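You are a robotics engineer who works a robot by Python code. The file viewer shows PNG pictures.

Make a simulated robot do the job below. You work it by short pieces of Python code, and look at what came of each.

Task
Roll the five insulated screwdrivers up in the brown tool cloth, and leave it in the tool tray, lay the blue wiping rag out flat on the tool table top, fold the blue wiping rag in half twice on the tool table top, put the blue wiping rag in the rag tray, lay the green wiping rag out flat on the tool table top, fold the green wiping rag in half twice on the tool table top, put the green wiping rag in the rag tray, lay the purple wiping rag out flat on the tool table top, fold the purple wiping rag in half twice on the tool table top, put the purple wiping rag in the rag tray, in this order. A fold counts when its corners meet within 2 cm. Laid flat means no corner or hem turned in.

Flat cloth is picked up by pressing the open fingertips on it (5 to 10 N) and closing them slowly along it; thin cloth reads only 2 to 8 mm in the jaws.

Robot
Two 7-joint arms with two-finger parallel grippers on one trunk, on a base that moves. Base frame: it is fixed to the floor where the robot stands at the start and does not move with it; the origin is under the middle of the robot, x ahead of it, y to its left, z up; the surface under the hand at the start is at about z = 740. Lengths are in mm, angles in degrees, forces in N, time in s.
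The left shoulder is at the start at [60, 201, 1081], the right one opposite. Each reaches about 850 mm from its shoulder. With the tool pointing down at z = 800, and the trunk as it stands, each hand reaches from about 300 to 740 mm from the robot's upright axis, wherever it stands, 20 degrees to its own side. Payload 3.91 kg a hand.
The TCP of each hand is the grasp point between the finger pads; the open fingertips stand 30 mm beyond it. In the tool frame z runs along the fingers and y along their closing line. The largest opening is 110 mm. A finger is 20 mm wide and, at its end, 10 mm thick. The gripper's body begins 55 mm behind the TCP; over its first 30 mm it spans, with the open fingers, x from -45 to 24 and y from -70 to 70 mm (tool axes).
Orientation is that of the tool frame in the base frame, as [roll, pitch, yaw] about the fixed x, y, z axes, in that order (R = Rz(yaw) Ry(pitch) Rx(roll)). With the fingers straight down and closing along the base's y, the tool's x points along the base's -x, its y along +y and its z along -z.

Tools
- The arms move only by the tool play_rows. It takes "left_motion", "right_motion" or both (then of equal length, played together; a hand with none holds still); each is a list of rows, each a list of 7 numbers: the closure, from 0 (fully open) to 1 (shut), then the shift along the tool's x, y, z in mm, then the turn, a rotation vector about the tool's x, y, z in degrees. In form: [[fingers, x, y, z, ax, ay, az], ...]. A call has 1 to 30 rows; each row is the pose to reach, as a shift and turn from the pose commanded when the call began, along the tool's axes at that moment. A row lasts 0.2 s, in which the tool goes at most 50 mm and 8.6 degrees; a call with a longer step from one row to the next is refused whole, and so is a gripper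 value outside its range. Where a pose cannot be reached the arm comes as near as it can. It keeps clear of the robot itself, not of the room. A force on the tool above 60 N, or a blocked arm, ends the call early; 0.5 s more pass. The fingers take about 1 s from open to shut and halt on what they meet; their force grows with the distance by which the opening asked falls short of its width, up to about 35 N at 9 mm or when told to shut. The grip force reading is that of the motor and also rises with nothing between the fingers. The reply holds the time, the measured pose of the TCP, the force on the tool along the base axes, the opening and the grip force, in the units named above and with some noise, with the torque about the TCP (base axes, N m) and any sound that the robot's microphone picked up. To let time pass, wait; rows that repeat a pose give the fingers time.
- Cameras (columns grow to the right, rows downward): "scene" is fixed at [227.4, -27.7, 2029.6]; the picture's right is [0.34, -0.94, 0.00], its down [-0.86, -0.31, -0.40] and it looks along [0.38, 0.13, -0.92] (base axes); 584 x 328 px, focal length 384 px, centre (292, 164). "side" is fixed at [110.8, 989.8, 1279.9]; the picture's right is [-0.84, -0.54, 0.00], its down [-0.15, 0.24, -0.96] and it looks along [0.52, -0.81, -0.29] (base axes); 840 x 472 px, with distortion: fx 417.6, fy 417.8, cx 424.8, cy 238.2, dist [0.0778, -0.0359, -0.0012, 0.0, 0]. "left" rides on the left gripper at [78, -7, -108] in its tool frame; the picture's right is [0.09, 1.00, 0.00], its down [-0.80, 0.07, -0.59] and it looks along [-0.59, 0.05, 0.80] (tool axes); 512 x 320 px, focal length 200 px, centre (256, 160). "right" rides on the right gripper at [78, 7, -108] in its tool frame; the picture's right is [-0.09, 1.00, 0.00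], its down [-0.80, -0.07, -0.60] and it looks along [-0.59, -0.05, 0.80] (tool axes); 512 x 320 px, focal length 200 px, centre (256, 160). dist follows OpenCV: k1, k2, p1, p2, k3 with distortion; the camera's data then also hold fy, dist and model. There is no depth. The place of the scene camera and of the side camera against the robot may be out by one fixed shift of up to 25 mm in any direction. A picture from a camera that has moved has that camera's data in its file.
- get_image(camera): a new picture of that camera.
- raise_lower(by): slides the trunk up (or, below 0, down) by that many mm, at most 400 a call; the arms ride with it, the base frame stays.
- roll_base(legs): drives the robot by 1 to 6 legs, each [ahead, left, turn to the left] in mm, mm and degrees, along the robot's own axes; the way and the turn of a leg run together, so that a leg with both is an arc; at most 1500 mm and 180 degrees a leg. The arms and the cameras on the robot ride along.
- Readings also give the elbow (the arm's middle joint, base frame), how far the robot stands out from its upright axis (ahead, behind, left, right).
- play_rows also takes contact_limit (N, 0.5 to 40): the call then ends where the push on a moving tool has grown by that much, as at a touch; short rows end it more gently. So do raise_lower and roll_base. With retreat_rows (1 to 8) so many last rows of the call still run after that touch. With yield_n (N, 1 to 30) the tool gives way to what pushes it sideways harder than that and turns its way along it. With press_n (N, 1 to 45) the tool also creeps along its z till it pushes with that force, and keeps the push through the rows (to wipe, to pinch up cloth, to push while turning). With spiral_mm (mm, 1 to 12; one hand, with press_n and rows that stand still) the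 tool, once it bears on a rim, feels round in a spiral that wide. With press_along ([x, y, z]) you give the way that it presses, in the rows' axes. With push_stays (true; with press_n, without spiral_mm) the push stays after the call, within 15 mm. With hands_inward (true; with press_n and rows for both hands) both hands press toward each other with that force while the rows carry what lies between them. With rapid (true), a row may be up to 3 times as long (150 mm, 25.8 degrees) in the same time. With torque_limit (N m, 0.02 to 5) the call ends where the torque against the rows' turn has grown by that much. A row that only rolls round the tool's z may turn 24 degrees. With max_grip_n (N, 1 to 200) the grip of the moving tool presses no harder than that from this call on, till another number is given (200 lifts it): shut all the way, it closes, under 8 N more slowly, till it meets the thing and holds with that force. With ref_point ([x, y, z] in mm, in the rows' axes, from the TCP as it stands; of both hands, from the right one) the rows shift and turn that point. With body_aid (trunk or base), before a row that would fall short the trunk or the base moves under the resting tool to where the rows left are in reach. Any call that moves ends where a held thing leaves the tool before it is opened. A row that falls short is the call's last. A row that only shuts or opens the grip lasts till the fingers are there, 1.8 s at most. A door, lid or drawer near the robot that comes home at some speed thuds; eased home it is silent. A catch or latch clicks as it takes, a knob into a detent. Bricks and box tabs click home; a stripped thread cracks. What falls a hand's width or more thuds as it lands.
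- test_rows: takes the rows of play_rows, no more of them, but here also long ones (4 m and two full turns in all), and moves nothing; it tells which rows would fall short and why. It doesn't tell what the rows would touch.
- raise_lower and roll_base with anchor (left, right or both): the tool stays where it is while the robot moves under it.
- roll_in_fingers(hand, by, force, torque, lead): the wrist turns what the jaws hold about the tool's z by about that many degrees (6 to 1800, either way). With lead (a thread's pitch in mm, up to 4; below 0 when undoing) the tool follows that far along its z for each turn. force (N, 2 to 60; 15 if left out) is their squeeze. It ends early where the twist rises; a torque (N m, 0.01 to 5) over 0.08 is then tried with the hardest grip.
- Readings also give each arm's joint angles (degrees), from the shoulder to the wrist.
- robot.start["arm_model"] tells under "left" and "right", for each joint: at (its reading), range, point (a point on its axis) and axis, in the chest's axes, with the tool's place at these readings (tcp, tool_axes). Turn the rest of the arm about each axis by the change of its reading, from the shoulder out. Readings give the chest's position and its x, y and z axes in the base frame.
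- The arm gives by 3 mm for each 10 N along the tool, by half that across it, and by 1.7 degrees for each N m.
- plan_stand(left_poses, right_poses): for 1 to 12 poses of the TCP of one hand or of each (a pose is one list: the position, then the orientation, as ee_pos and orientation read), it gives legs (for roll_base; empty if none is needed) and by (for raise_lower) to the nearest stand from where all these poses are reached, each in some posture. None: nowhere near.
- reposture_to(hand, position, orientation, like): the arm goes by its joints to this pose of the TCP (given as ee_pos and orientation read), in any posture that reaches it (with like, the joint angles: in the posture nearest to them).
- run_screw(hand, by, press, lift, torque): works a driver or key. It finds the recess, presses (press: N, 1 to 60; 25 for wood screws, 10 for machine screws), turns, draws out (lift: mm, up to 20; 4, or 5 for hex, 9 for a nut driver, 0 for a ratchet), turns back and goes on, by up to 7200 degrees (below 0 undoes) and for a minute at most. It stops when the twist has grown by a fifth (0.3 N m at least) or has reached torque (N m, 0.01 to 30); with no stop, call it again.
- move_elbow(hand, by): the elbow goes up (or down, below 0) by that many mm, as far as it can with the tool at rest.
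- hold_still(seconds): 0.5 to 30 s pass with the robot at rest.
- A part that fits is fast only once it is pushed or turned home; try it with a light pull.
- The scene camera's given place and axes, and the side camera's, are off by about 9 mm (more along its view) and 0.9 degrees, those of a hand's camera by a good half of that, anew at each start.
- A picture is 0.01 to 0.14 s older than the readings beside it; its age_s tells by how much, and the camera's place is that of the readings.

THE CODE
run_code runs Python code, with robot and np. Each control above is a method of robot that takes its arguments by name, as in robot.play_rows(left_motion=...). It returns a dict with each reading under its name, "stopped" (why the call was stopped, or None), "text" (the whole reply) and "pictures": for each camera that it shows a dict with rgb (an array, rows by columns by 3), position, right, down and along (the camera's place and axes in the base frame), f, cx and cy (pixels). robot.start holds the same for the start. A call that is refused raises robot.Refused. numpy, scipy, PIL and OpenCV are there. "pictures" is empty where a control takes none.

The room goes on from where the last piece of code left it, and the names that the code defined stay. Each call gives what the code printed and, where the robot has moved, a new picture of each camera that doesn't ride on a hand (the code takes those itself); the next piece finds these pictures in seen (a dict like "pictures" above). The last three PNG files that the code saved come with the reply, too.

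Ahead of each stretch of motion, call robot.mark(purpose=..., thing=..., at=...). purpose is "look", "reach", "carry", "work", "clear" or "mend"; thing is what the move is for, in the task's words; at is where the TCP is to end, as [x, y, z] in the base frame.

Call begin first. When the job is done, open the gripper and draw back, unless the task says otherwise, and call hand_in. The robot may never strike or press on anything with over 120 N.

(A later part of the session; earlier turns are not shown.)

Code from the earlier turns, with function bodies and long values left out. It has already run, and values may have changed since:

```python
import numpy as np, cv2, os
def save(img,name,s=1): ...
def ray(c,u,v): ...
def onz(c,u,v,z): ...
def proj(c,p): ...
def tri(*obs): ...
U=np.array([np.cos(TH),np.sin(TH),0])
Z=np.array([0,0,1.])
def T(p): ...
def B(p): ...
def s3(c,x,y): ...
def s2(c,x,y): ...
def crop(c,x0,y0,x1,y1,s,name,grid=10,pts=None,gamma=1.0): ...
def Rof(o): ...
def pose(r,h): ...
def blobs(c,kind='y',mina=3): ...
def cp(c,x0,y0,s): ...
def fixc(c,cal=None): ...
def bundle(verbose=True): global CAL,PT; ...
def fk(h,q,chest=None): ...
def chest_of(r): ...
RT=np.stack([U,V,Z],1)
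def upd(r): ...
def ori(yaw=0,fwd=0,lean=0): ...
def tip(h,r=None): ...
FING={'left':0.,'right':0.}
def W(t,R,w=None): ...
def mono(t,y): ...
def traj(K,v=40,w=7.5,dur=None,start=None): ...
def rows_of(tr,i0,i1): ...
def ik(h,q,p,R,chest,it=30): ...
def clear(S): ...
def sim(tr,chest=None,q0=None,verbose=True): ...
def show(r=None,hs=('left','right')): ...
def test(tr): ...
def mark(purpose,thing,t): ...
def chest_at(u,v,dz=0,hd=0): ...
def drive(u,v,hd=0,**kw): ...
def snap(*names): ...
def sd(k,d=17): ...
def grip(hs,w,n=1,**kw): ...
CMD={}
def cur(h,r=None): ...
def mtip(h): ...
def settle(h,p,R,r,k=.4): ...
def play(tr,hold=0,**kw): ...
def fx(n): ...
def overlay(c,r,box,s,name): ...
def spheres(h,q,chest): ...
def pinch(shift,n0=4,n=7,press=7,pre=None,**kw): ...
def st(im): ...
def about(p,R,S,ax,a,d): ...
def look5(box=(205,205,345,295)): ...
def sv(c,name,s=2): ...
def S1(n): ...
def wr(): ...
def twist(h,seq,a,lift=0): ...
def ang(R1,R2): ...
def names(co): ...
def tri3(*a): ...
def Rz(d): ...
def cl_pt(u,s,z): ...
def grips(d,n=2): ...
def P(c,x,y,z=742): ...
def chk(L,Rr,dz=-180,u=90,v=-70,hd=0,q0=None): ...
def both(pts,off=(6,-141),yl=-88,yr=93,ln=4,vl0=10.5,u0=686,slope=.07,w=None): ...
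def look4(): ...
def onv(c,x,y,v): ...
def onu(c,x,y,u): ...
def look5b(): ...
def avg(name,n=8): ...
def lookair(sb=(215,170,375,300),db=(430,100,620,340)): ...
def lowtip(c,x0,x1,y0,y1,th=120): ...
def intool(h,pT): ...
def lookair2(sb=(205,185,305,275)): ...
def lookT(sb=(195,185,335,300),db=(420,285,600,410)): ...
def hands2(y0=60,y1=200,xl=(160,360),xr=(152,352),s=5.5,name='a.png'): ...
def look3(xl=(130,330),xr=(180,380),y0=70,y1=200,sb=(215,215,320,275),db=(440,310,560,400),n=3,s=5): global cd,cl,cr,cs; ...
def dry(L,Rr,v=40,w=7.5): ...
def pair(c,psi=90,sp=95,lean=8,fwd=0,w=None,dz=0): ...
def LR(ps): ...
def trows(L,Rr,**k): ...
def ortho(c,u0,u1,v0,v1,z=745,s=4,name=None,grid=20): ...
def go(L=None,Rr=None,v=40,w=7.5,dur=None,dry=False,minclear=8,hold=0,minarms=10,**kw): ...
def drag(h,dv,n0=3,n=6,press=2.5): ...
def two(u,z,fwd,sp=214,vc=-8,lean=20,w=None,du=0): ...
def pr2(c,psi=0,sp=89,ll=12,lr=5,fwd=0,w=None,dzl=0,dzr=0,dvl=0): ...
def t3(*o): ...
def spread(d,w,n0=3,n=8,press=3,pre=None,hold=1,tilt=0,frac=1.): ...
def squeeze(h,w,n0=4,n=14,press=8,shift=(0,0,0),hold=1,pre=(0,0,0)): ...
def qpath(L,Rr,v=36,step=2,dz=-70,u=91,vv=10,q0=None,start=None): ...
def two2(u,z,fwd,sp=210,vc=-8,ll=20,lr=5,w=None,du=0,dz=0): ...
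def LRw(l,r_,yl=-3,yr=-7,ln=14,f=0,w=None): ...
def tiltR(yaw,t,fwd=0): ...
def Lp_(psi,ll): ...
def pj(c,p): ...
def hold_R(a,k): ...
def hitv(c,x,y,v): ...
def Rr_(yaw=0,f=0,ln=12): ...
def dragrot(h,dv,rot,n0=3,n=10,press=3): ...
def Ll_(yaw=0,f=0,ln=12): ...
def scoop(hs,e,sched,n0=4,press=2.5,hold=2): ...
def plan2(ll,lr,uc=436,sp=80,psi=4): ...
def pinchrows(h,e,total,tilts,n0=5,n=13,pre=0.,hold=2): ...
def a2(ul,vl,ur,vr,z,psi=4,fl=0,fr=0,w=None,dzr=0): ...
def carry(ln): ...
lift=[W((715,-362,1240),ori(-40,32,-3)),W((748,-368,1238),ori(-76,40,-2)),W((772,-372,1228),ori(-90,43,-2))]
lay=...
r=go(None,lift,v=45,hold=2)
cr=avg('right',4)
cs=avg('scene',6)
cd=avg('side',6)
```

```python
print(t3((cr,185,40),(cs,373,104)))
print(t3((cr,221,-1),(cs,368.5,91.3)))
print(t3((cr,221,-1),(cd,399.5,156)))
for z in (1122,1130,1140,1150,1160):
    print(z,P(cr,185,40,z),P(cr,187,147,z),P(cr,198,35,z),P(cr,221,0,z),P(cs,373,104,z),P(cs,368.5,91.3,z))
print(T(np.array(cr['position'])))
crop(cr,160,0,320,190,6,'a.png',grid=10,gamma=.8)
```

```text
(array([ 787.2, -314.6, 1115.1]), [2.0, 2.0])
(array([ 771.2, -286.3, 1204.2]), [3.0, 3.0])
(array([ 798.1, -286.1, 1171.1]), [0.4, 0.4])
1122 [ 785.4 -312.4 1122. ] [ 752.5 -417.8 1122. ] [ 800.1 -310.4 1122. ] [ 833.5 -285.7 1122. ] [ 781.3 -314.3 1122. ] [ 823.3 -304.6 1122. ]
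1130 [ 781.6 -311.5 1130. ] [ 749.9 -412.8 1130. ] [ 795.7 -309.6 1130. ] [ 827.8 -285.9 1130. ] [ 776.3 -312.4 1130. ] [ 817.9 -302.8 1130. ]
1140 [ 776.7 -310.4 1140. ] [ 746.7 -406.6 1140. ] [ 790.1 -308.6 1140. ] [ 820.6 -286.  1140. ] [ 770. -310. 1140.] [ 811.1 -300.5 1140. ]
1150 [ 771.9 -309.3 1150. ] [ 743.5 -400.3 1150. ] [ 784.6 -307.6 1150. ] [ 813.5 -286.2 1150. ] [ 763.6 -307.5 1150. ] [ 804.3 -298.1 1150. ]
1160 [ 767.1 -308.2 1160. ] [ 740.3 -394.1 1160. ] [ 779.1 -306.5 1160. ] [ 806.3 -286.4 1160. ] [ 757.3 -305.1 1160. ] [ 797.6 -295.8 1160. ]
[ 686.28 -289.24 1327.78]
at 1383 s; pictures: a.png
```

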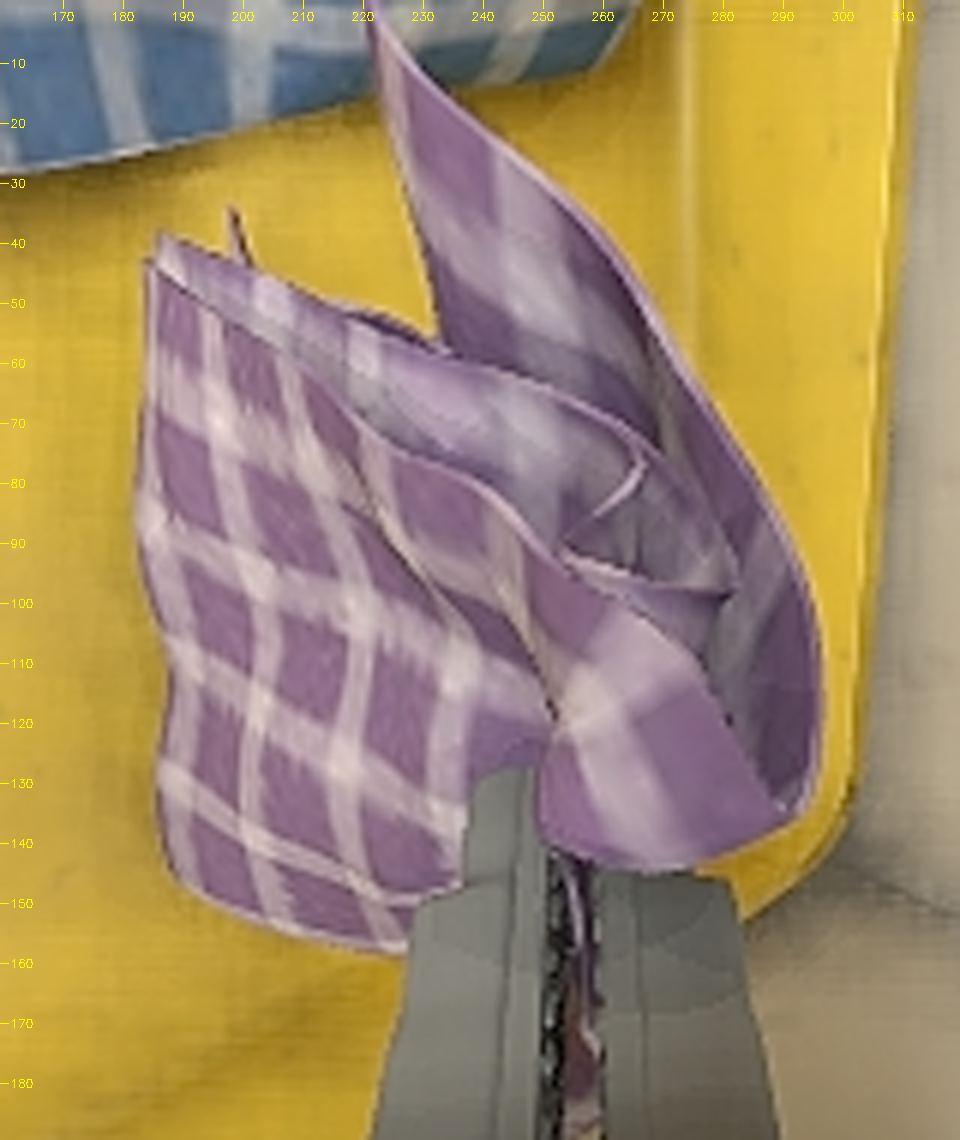

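```python
for f in (46,50,54,58):
  for u in (805,818):
    try:
        print(f,u); dry(None,[W((u,-372,1226),ori(-90,f,-2)),W((u,-372,1204),ori(-90,f,-2))],40)
    except Exception as e: print(e)
```

```text
46 805
 sim right rows 3 clear (41, 'body-ytray', 3) ikerr 0.2 q [-12.  42. -60.  31.  39.  67.  64.] elbow [ 373. -233. 1261.]
 arms (271, 'upper/upper', 3)
46 818
 sim right rows 3 clear (41, 'body-ytray', 3) ikerr 0.3 q [ -8.  45. -59.  23.  41.  70.  66.] elbow [ 389. -243. 1245.]
 arms (271, 'upper/upper', 3)
50 805
 sim right rows 3 clear (33, 'body-ytray', 3) ikerr 0.1 q [-16.  39. -60.  40.  39.  59.  60.] elbow [ 357. -225. 1276.]
 arms (271, 'upper/upper', 3)
50 818
 sim right rows 3 clear (33, 'body-ytray', 3) ikerr 0.1 q [-13.  42. -59.  34.  40.  61.  62.] elbow [ 371. -230. 1264.]
 arms (271, 'upper/upper', 3)
54 805
 sim right rows 4 clear (25, 'body-ytray', 4) ikerr 0.1 q [-19.  37. -60.  47.  40.  52.  57.] elbow [ 343. -222. 1287.]
 arms (271, 'upper/upper', 4)
54 818
 sim right rows 4 clear (25, 'body-ytray', 4) ikerr 0.1 q [-16.  39. -59.  42.  41.  53.  58.] elbow [ 356. -225. 1276.]
 arms (271, 'upper/upper', 4)
58 805
 sim right rows 4 clear (16, 'body-ytray', 4) ikerr 0.1 q [-21.  34. -59.  53.  42.  45.  53.] elbow [ 330. -222. 1295.]
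 arms (271, 'upper/upper', 4)
58 818
 sim right rows 4 clear (16, 'body-ytray', 4) ikerr 0.1 q [-19.  37. -58.  49.  43.  46.  54.] elbow [ 343. -224. 1286.]
 arms (271, 'upper/upper', 4)
at 1383 s; pictures: none, as the robot has not moved
```

```python
V=-375
pts=[(805,1229,47),(828,1225,50),(820,1212,49),(790,1200,46),(756,1183,39),(722,1162,32),(700,1146,27),(688,1138,25)]
lay=[W((u,V,z),ori(-90,f,-2)) for u,z,f in pts]
dry(None,lay,38)
mark('carry','purple wiping rag',lay[-1][0])
r=go(None,lay,v=38,hold=2)
print(r['stopped'],tip('right'),r['right_width'],r['right_mean force'])
cr=avg('right',4);cs=avg('scene',6);cd=avg('side',6)
crop(cr,0,0,512,320,2.2,'a.png',grid=40)
crop(cs,290,50,450,175,6,'b.png')
crop(cr,170,0,420,220,4,'c.png',gamma=.8,grid=20)
```

```text
Traceback (most recent call last):
  File "code248", line 5, in go
    tr=traj(K,v,w,dur);q,worst,err,aa=sim(tr,verbose=dry)
                                      ~~~^^^^^^^^^^^^^^^^
  File "code10", line 95, in sim
    S={h:spheres(h,q[h],chest) for h in q}
         ~~~~~~~^^^^^^^^^^^^^^
  File "code17", line 9, in spheres
    return [(T(c),r,n) for c,r,n in S]
             ~^^^
  File "code3", line 31, in T
    def T(p): p=np.array(p,float); return np.stack([p@U,p@V,p@Z],-1)
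                                                        ~^~
ValueError: matmul: Input operand 1 does not have enough dimensions (has 0, gufunc core with signature (n?,k),(k,m?)->(n?,m?) requires 1)
at 1383 s; pictures: none, as the robot has not moved
```

```python
V=np.cross(Z,U);print(U,V,Z,RT, tip('right'))
assert np.allclose(RT[:,1],V,atol=1e-6)
vv_=-375
lay=[W((u,vv_,z),ori(-90,f,-2)) for u,z,f in pts]
dry(None,lay,38)
mark('carry','purple wiping rag',lay[-1][0])
r=go(None,lay,v=38,hold=2)
print(r['stopped'],tip('right'),r['right_width'],r['right_mean force'])
cr=avg('right',4);cs=avg('scene',6);cd=avg('side',6)
crop(cr,0,0,512,320,2.2,'a.png',grid=40)
crop(cs,290,50,450,175,6,'b.png')
crop(cr,170,0,420,220,4,'c.png',gamma=.8,grid=20)
```

```text
[0.94 0.34 0.  ] [-0.34  0.94  0.  ] [0. 0. 1.] [[ 0.94 -0.34  0.  ]
 [ 0.34  0.94  0.  ]
 [ 0.    0.    1.  ]] [ 771.33 -372.52 1228.36]
 sim right rows 8 clear (15, 'body-ytray', 8) ikerr 0.2 q [-25.  34. -68.  53.  27.  77.  59.] elbow [ 324. -210. 1300.]
 arms (271, 'upper/upper', 8)
None [ 688.23 -375.43 1137.11] 4.4 [0.3, 0.33, 0.87]
at 1385 s; pictures: scene, side, a.png, b.png, c.png
```

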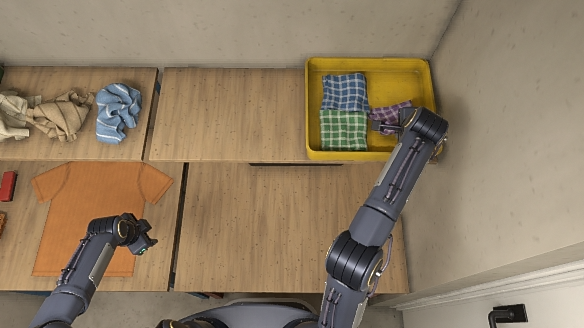

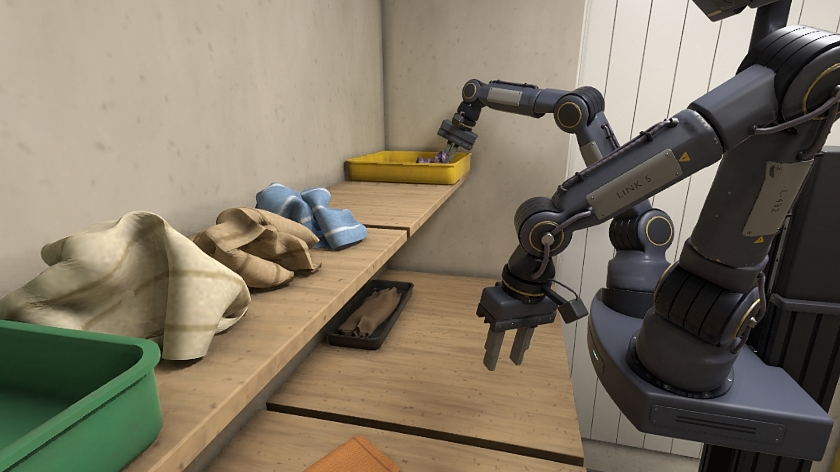

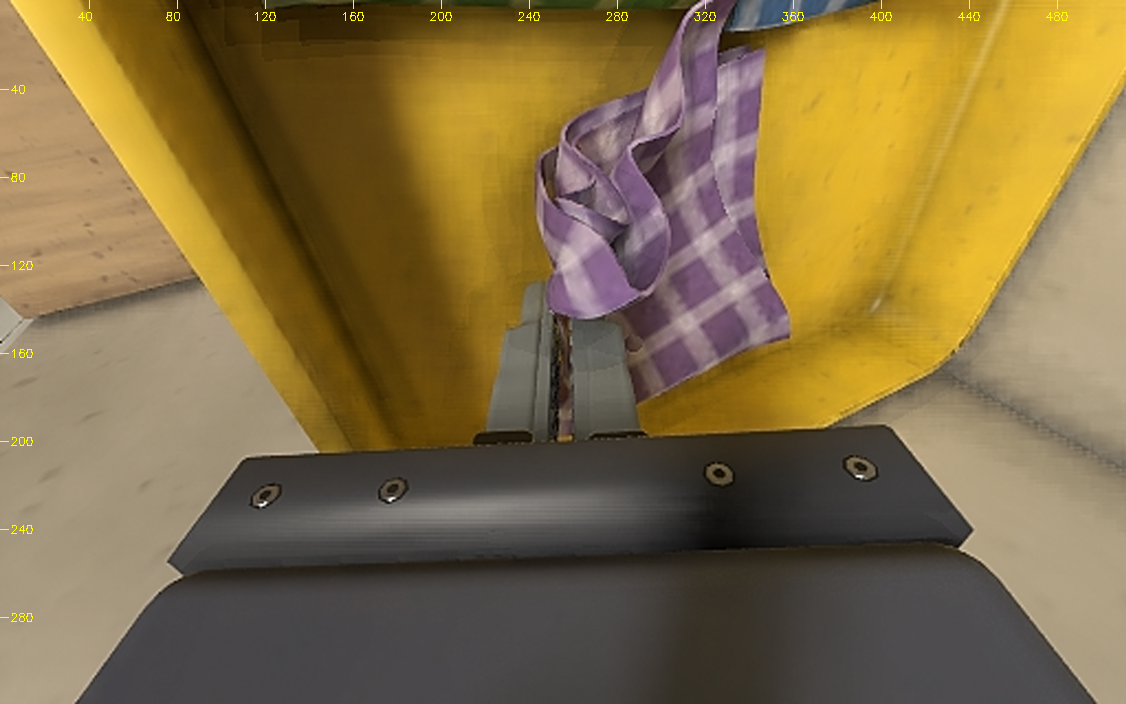

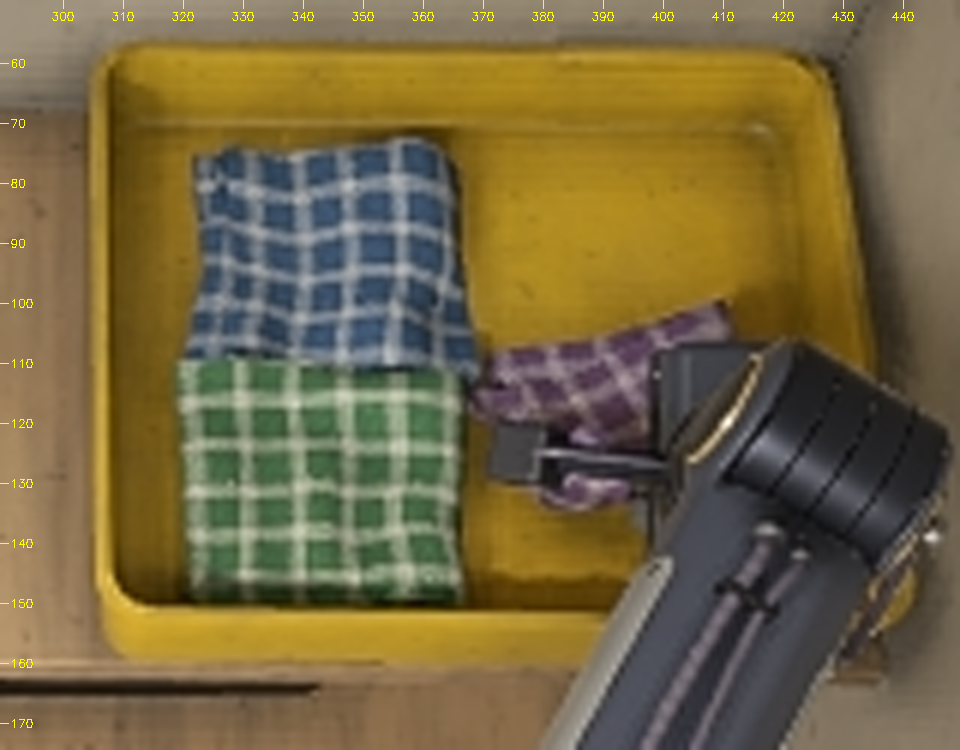

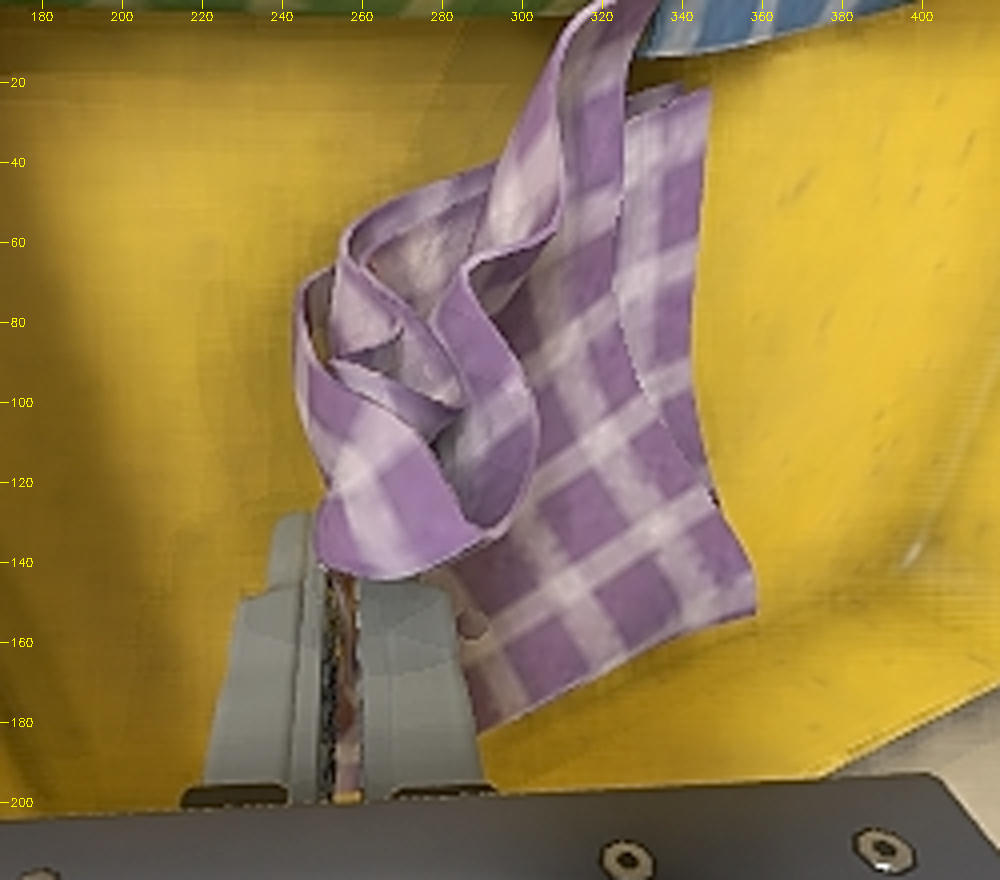

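```python
for n,(x,y) in dict(c2=(347,22),c3=(340,21),crs=(358,152)).items(): print(n,P(cr,x,y,1126))
for z in (1126,1135,1145,1155,1165):
    print(z,P(cr,333,0,z),P(cr,318,0,z),P(cs,367,116,z),P(cs,371,109,z),P(cs,410,99.5,z))
crop(cs,355,90,425,145,14,'a.png',grid=5,gamma=.8)
crop(cd,405,135,470,175,15,'b.png',grid=5,gamma=.8)
ortho(cr,640,800,-460,-270,1128,5,'c.png');
```

```text
c2 [ 774.2 -308.2 1126. ]
c3 [ 767.3 -306.9 1126. ]
crs [ 827.4 -446.5 1126. ]
1126 [ 758.6 -294.5 1126. ] [ 746.2 -293.6 1126. ] [ 740.2 -294.1 1126. ] [ 762.6 -306.6 1126. ] [ 794.6 -418.  1126. ]
1135 [ 750.5 -294.2 1135. ] [ 738.9 -293.4 1135. ] [ 734.9 -292.1 1135. ] [ 757.1 -304.5 1135. ] [ 788.8 -414.8 1135. ]
1145 [ 741.4 -294.  1145. ] [ 730.8 -293.2 1145. ] [ 729.  -289.8 1145. ] [ 750.9 -302.2 1145. ] [ 782.3 -411.3 1145. ]
1155 [ 732.4 -293.7 1155. ] [ 722.7 -293.  1155. ] [ 723.1 -287.6 1155. ] [ 744.8 -299.8 1155. ] [ 775.8 -407.7 1155. ]
1165 [ 723.4 -293.5 1165. ] [ 714.6 -292.8 1165. ] [ 717.2 -285.4 1165. ] [ 738.7 -297.5 1165. ] [ 769.4 -404.1 1165. ]
at 1385 s; pictures: a.png, b.png, c.png
```

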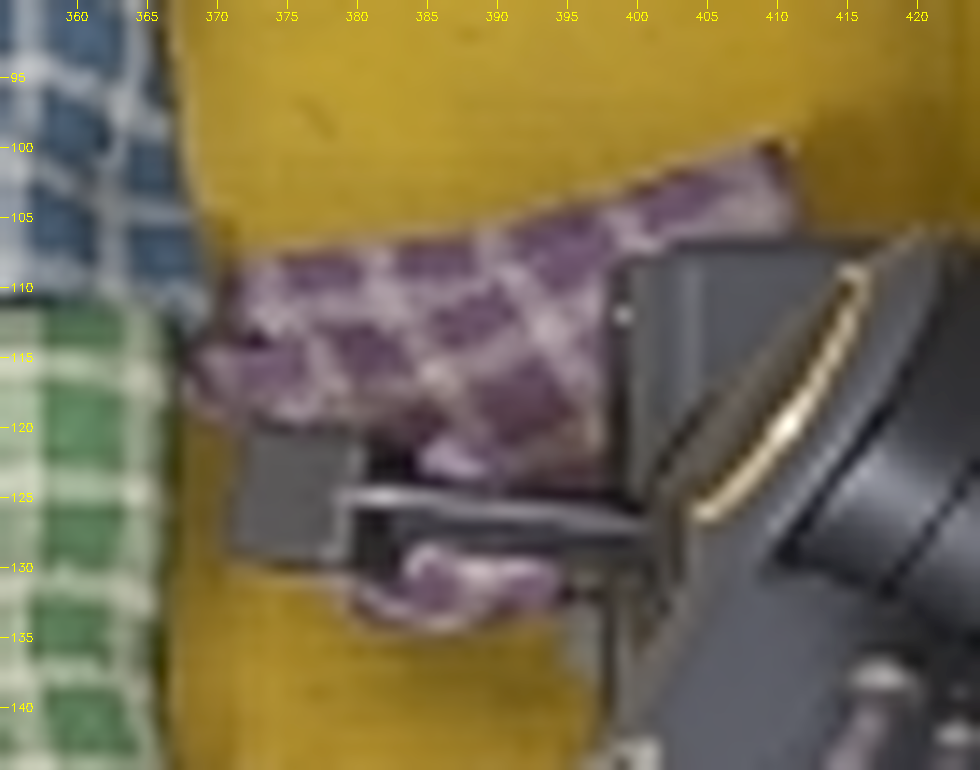

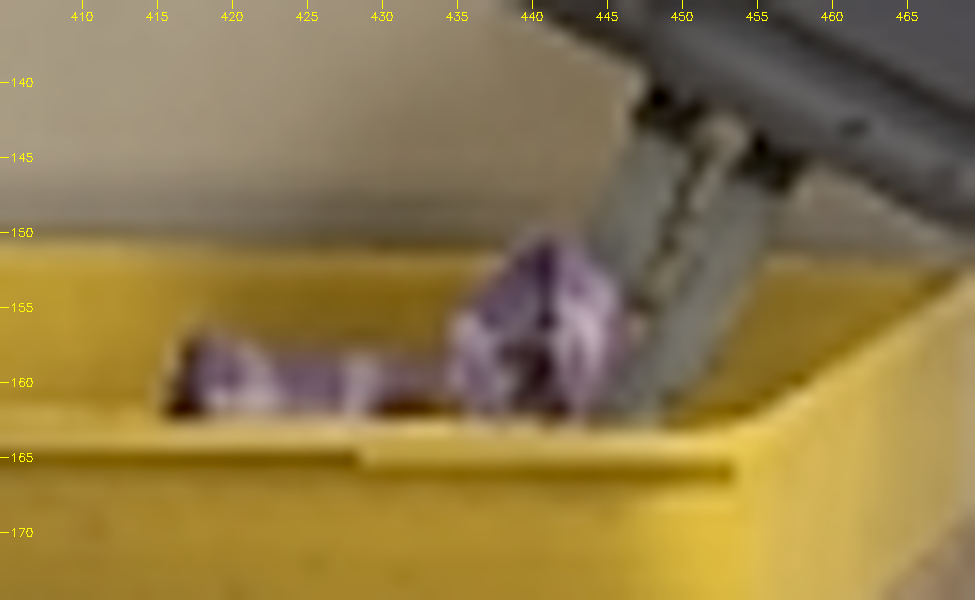

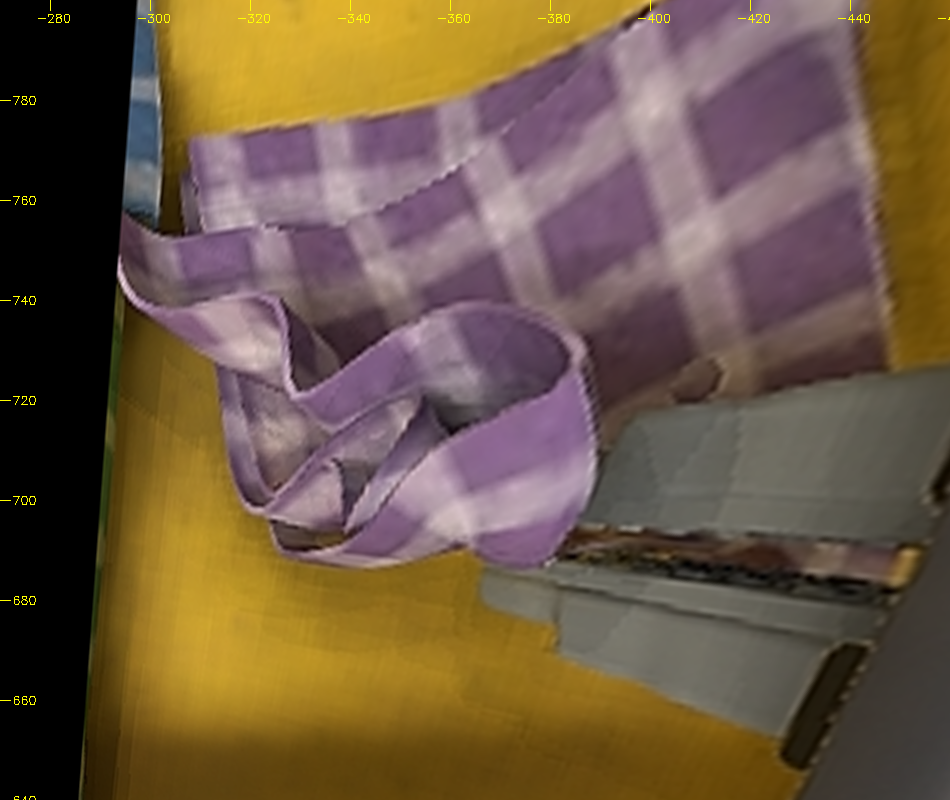

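```python
print('loop top',t3((cr,292,134),(cd,441,150.5)),t3((cr,270,143),(cd,443,152)),t3((cr,250,135),(cd,445,155)))
print('loop fwd',t3((cr,304,105),(cd,435,157)))
print('far crease corner',t3((cr,358,152),(cs,410,99.5)),t3((cr,358,152),(cd,417,157)),t3((cs,410,99.5),(cd,417,157)))
print('rim sight',[hitv(cd,420,162.5,v) for v in (-290,-330,-375,-420)])
print('top corner',t3((cr,329,-6),(cs,367.3,116)))
for seq in ([(688,1140,25),(672,1142,16),(655,1144,8),(652,1180,10),(655,1240,20)],):
    dry(None,[W((u,vv_,z),ori(-90,f,-2),24) for u,z,f in seq],30)
```

```text
loop top (array([ 686.5, -343.4, 1185.9]), [1.8, 1.8]) (array([ 679.5, -349. , 1180.2]), [0.3, 0.3]) (array([ 672.4, -346. , 1171.8]), [0.6, 0.6])
loop fwd (array([ 705. , -339.8, 1167.5]), [3.1, 3.1])
far crease corner (array([ 772.4, -403.6, 1163.1]), [2.1, 2.1]) (array([ 776.4, -405.5, 1159.3]), [2.0, 2.0]) (array([ 775. , -406.9, 1157.3]), [0.6, 0.6])
rim sight [array([ 737., -290., 1154.]), array([ 746., -330., 1149.]), array([ 758., -375., 1144.]), array([ 769., -420., 1139.])]
top corner (array([ 722. , -289.3, 1160.5]), [2.6, 2.6])
 sim right rows 8 clear (14, 'body-ytray', 0) ikerr 0.3 q [-10.  37. -63.  17.  30. 107.  67.] elbow [ 351. -252. 1276.]
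 arms (271, 'upper/upper', 8)
at 1385 s; pictures: none, as the robot has not moved
```

```python
seq=[W((686,vv_,1141),ori(-90,23,-2),16),W((678,vv_,1143),ori(-90,19,-2),26)]
mark('clear','purple wiping rag',seq[-1][0])
r=go(None,seq,dur=[0.6,0.6],hold=2) if False else go(None,seq,v=6,hold=2)
print(r['stopped'],tip('right'),r['right_width'],r['right_mean force'])
cr=avg('right',4);cs=avg('scene',6);cd=avg('side',6)
crop(cr,170,0,420,220,4,'a.png',gamma=.8,grid=20)
crop(cs,355,90,425,155,14,'b.png',grid=5,gamma=.8)
crop(cd,405,135,470,175,15,'c.png',grid=5,gamma=.8);
```

```text
None [ 678.99 -374.39 1142.86] 26.1 [0.08, 0.49, -0.34]
at 1386 s; pictures: scene, side, a.png, b.png, c.png
```

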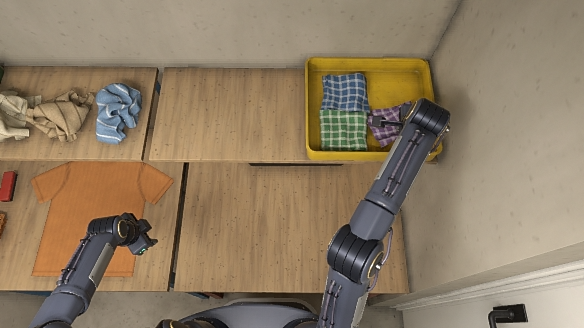

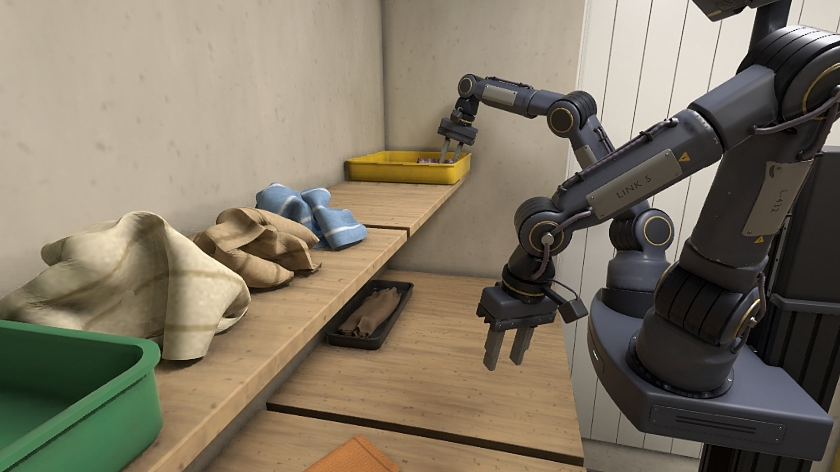

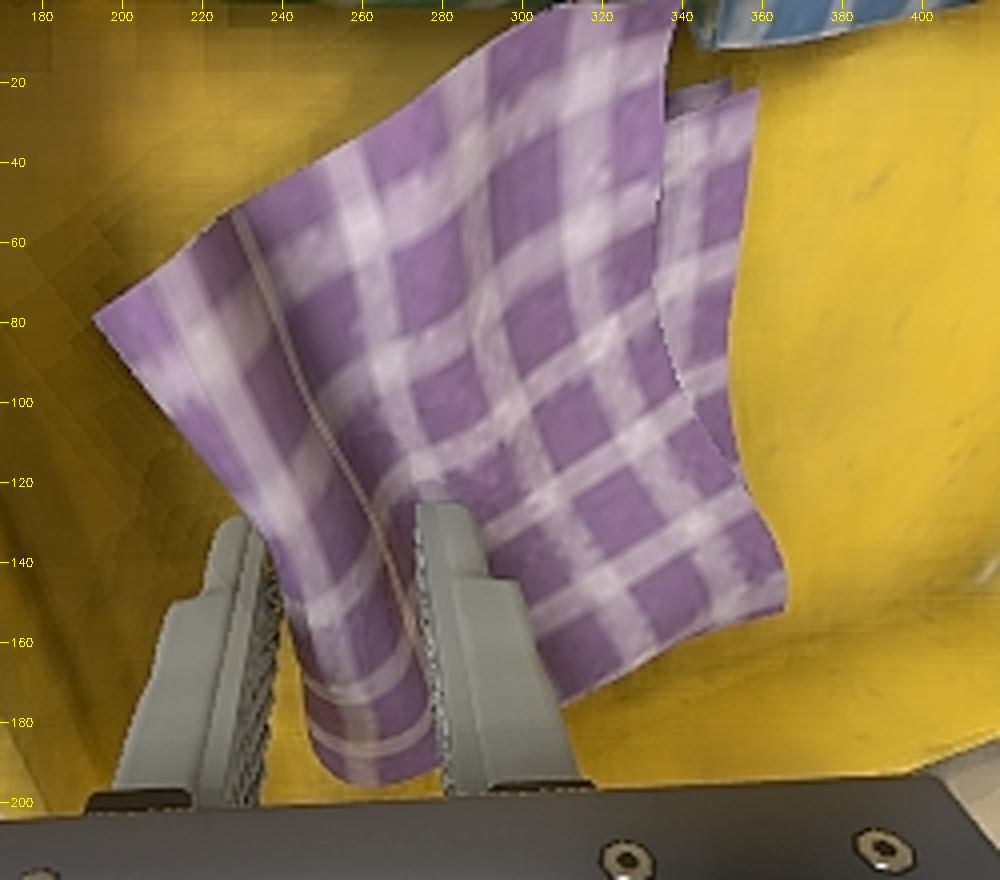

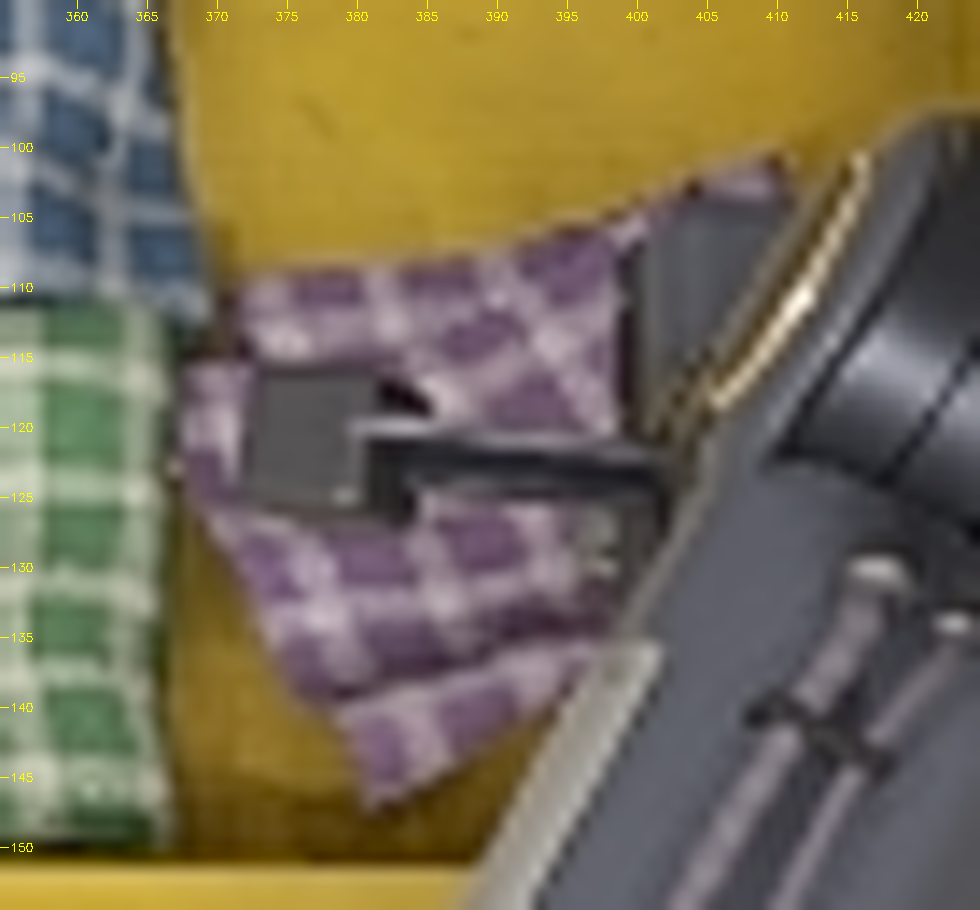

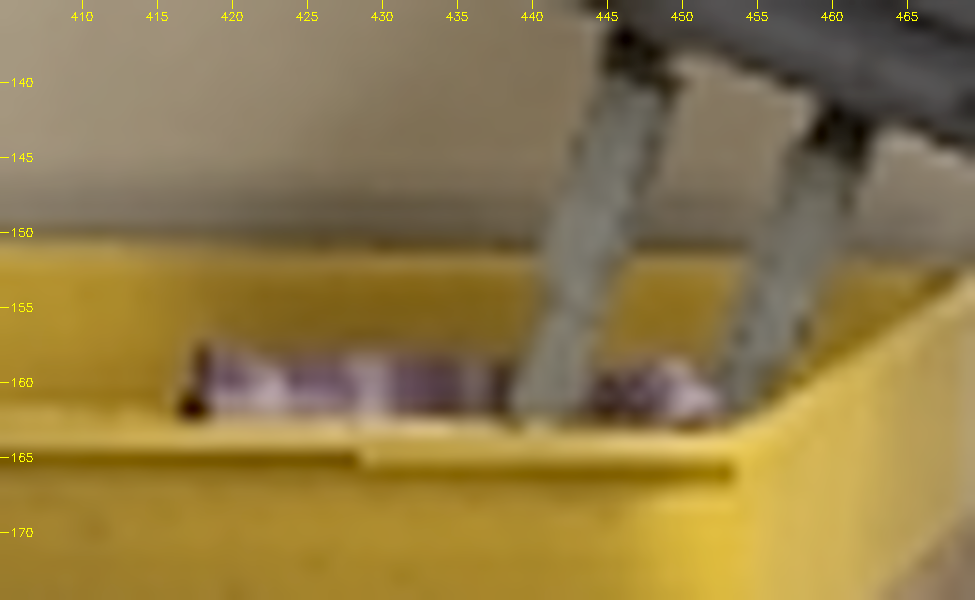

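```python
seq=[W((672,vv_,1165),ori(-90,19,-2),26),W((680,-360,1200),ori(-90,24,-2),26),W((700,-340,1222),ori(-90,29,-2),26)]
dry(None,seq,35)
mark('clear','purple wiping rag',seq[-1][0])
cr0=cr
r=go(None,seq,v=35,hold=2)
print(r['stopped'],tip('right'),r['right_width'],r['right_mean force'])
cr=avg('right',4);cs=avg('scene',6);cd=avg('side',6)
crop(cr,170,0,400,200,4.5,'a.png',gamma=.8,grid=20)
crop(cs,355,90,425,155,14,'b.png',grid=5,gamma=.8)
crop(cd,405,135,470,175,15,'c.png',grid=5,gamma=.8);
```

```text
sim right rows 4 clear (29, 'body-ytray', 0) ikerr 0.1 q [-24.  35. -66.  36.  27.  88.  67.] elbow [ 330. -211. 1296.]
 arms (271, 'upper/upper', 4)
None [ 699.79 -339.89 1222.4 ] 26.1 [0.21, 0.21, 0.14]
at 1388 s; pictures: scene, side, a.png, b.png, c.png
```

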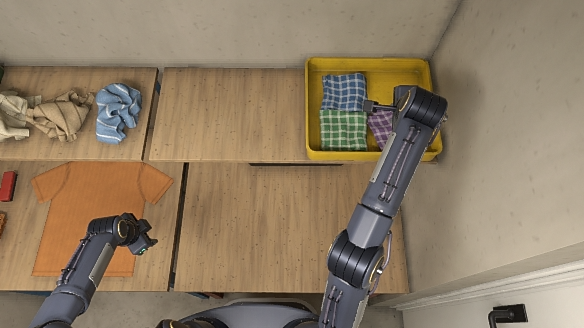

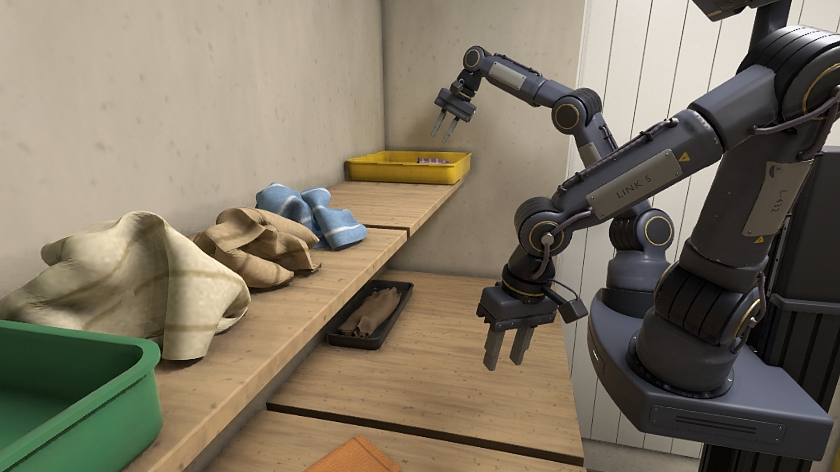

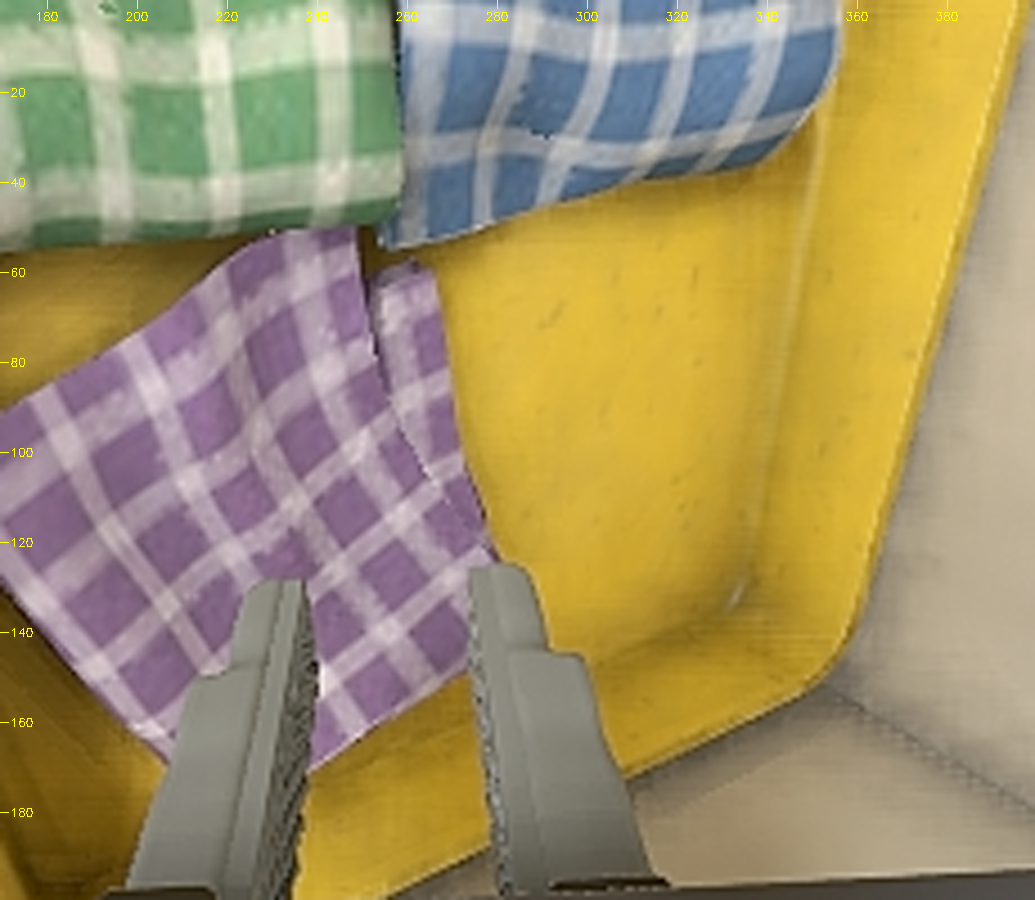

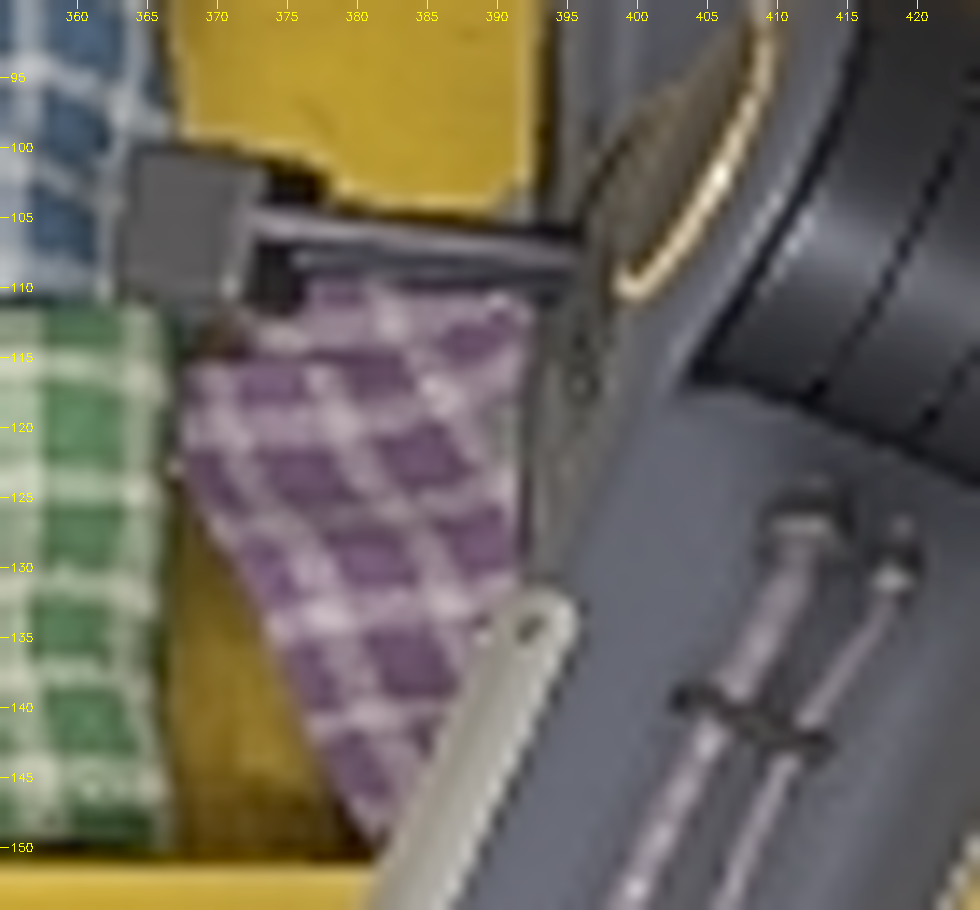

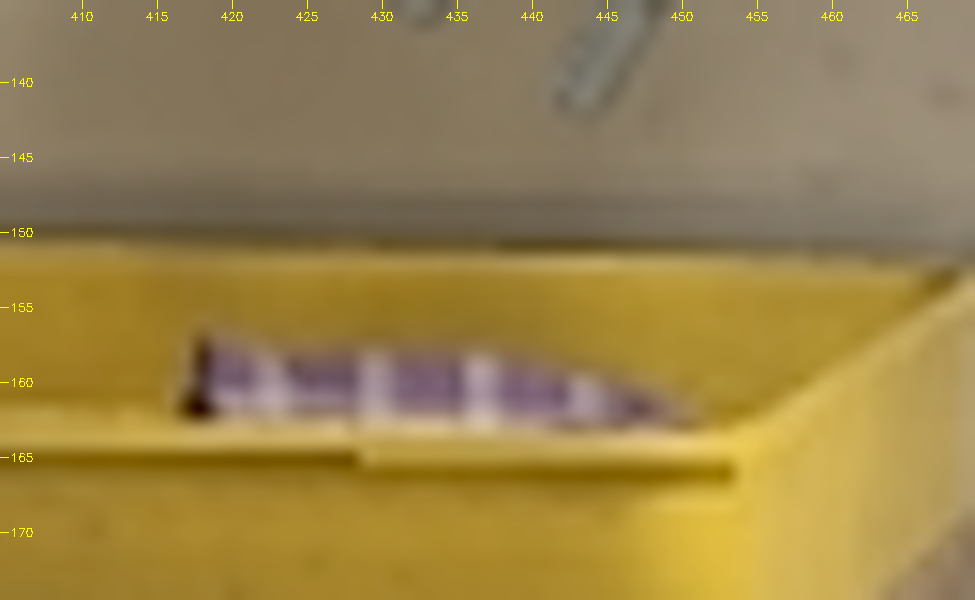

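```python
print('top corner',t3((cr,248.5,50),(cs,367.7,116)),P(cr,248.5,50,1130),P(cr,248.5,50,1140))
print('c2',t3((cr,266,59),(cr0,358.5,22)))
print('c3',t3((cr,262.5,57.3),(cr0,351.5,19)))
crop(cr,130,20,310,200,5.5,'a.png',gamma=.8,grid=10)
crop(cr0,180,0,380,200,5,'b.png',gamma=.8,grid=10)
ortho(cr,620,810,-460,-270,1135,5,'c.png');
```

```text
top corner (array([ 781.7, -309.9, 1056.8]), [1.7, 1.7]) [ 746.3 -295.2 1130. ] [ 741.3 -293.4 1140. ]
c2 (array([ 770.2, -308.9, 1124.9]), [0.2, 0.2])
c3 (array([ 769.2, -307.5, 1118.4]), [0.1, 0.1])
at 1388 s; pictures: a.png, b.png, c.png
```

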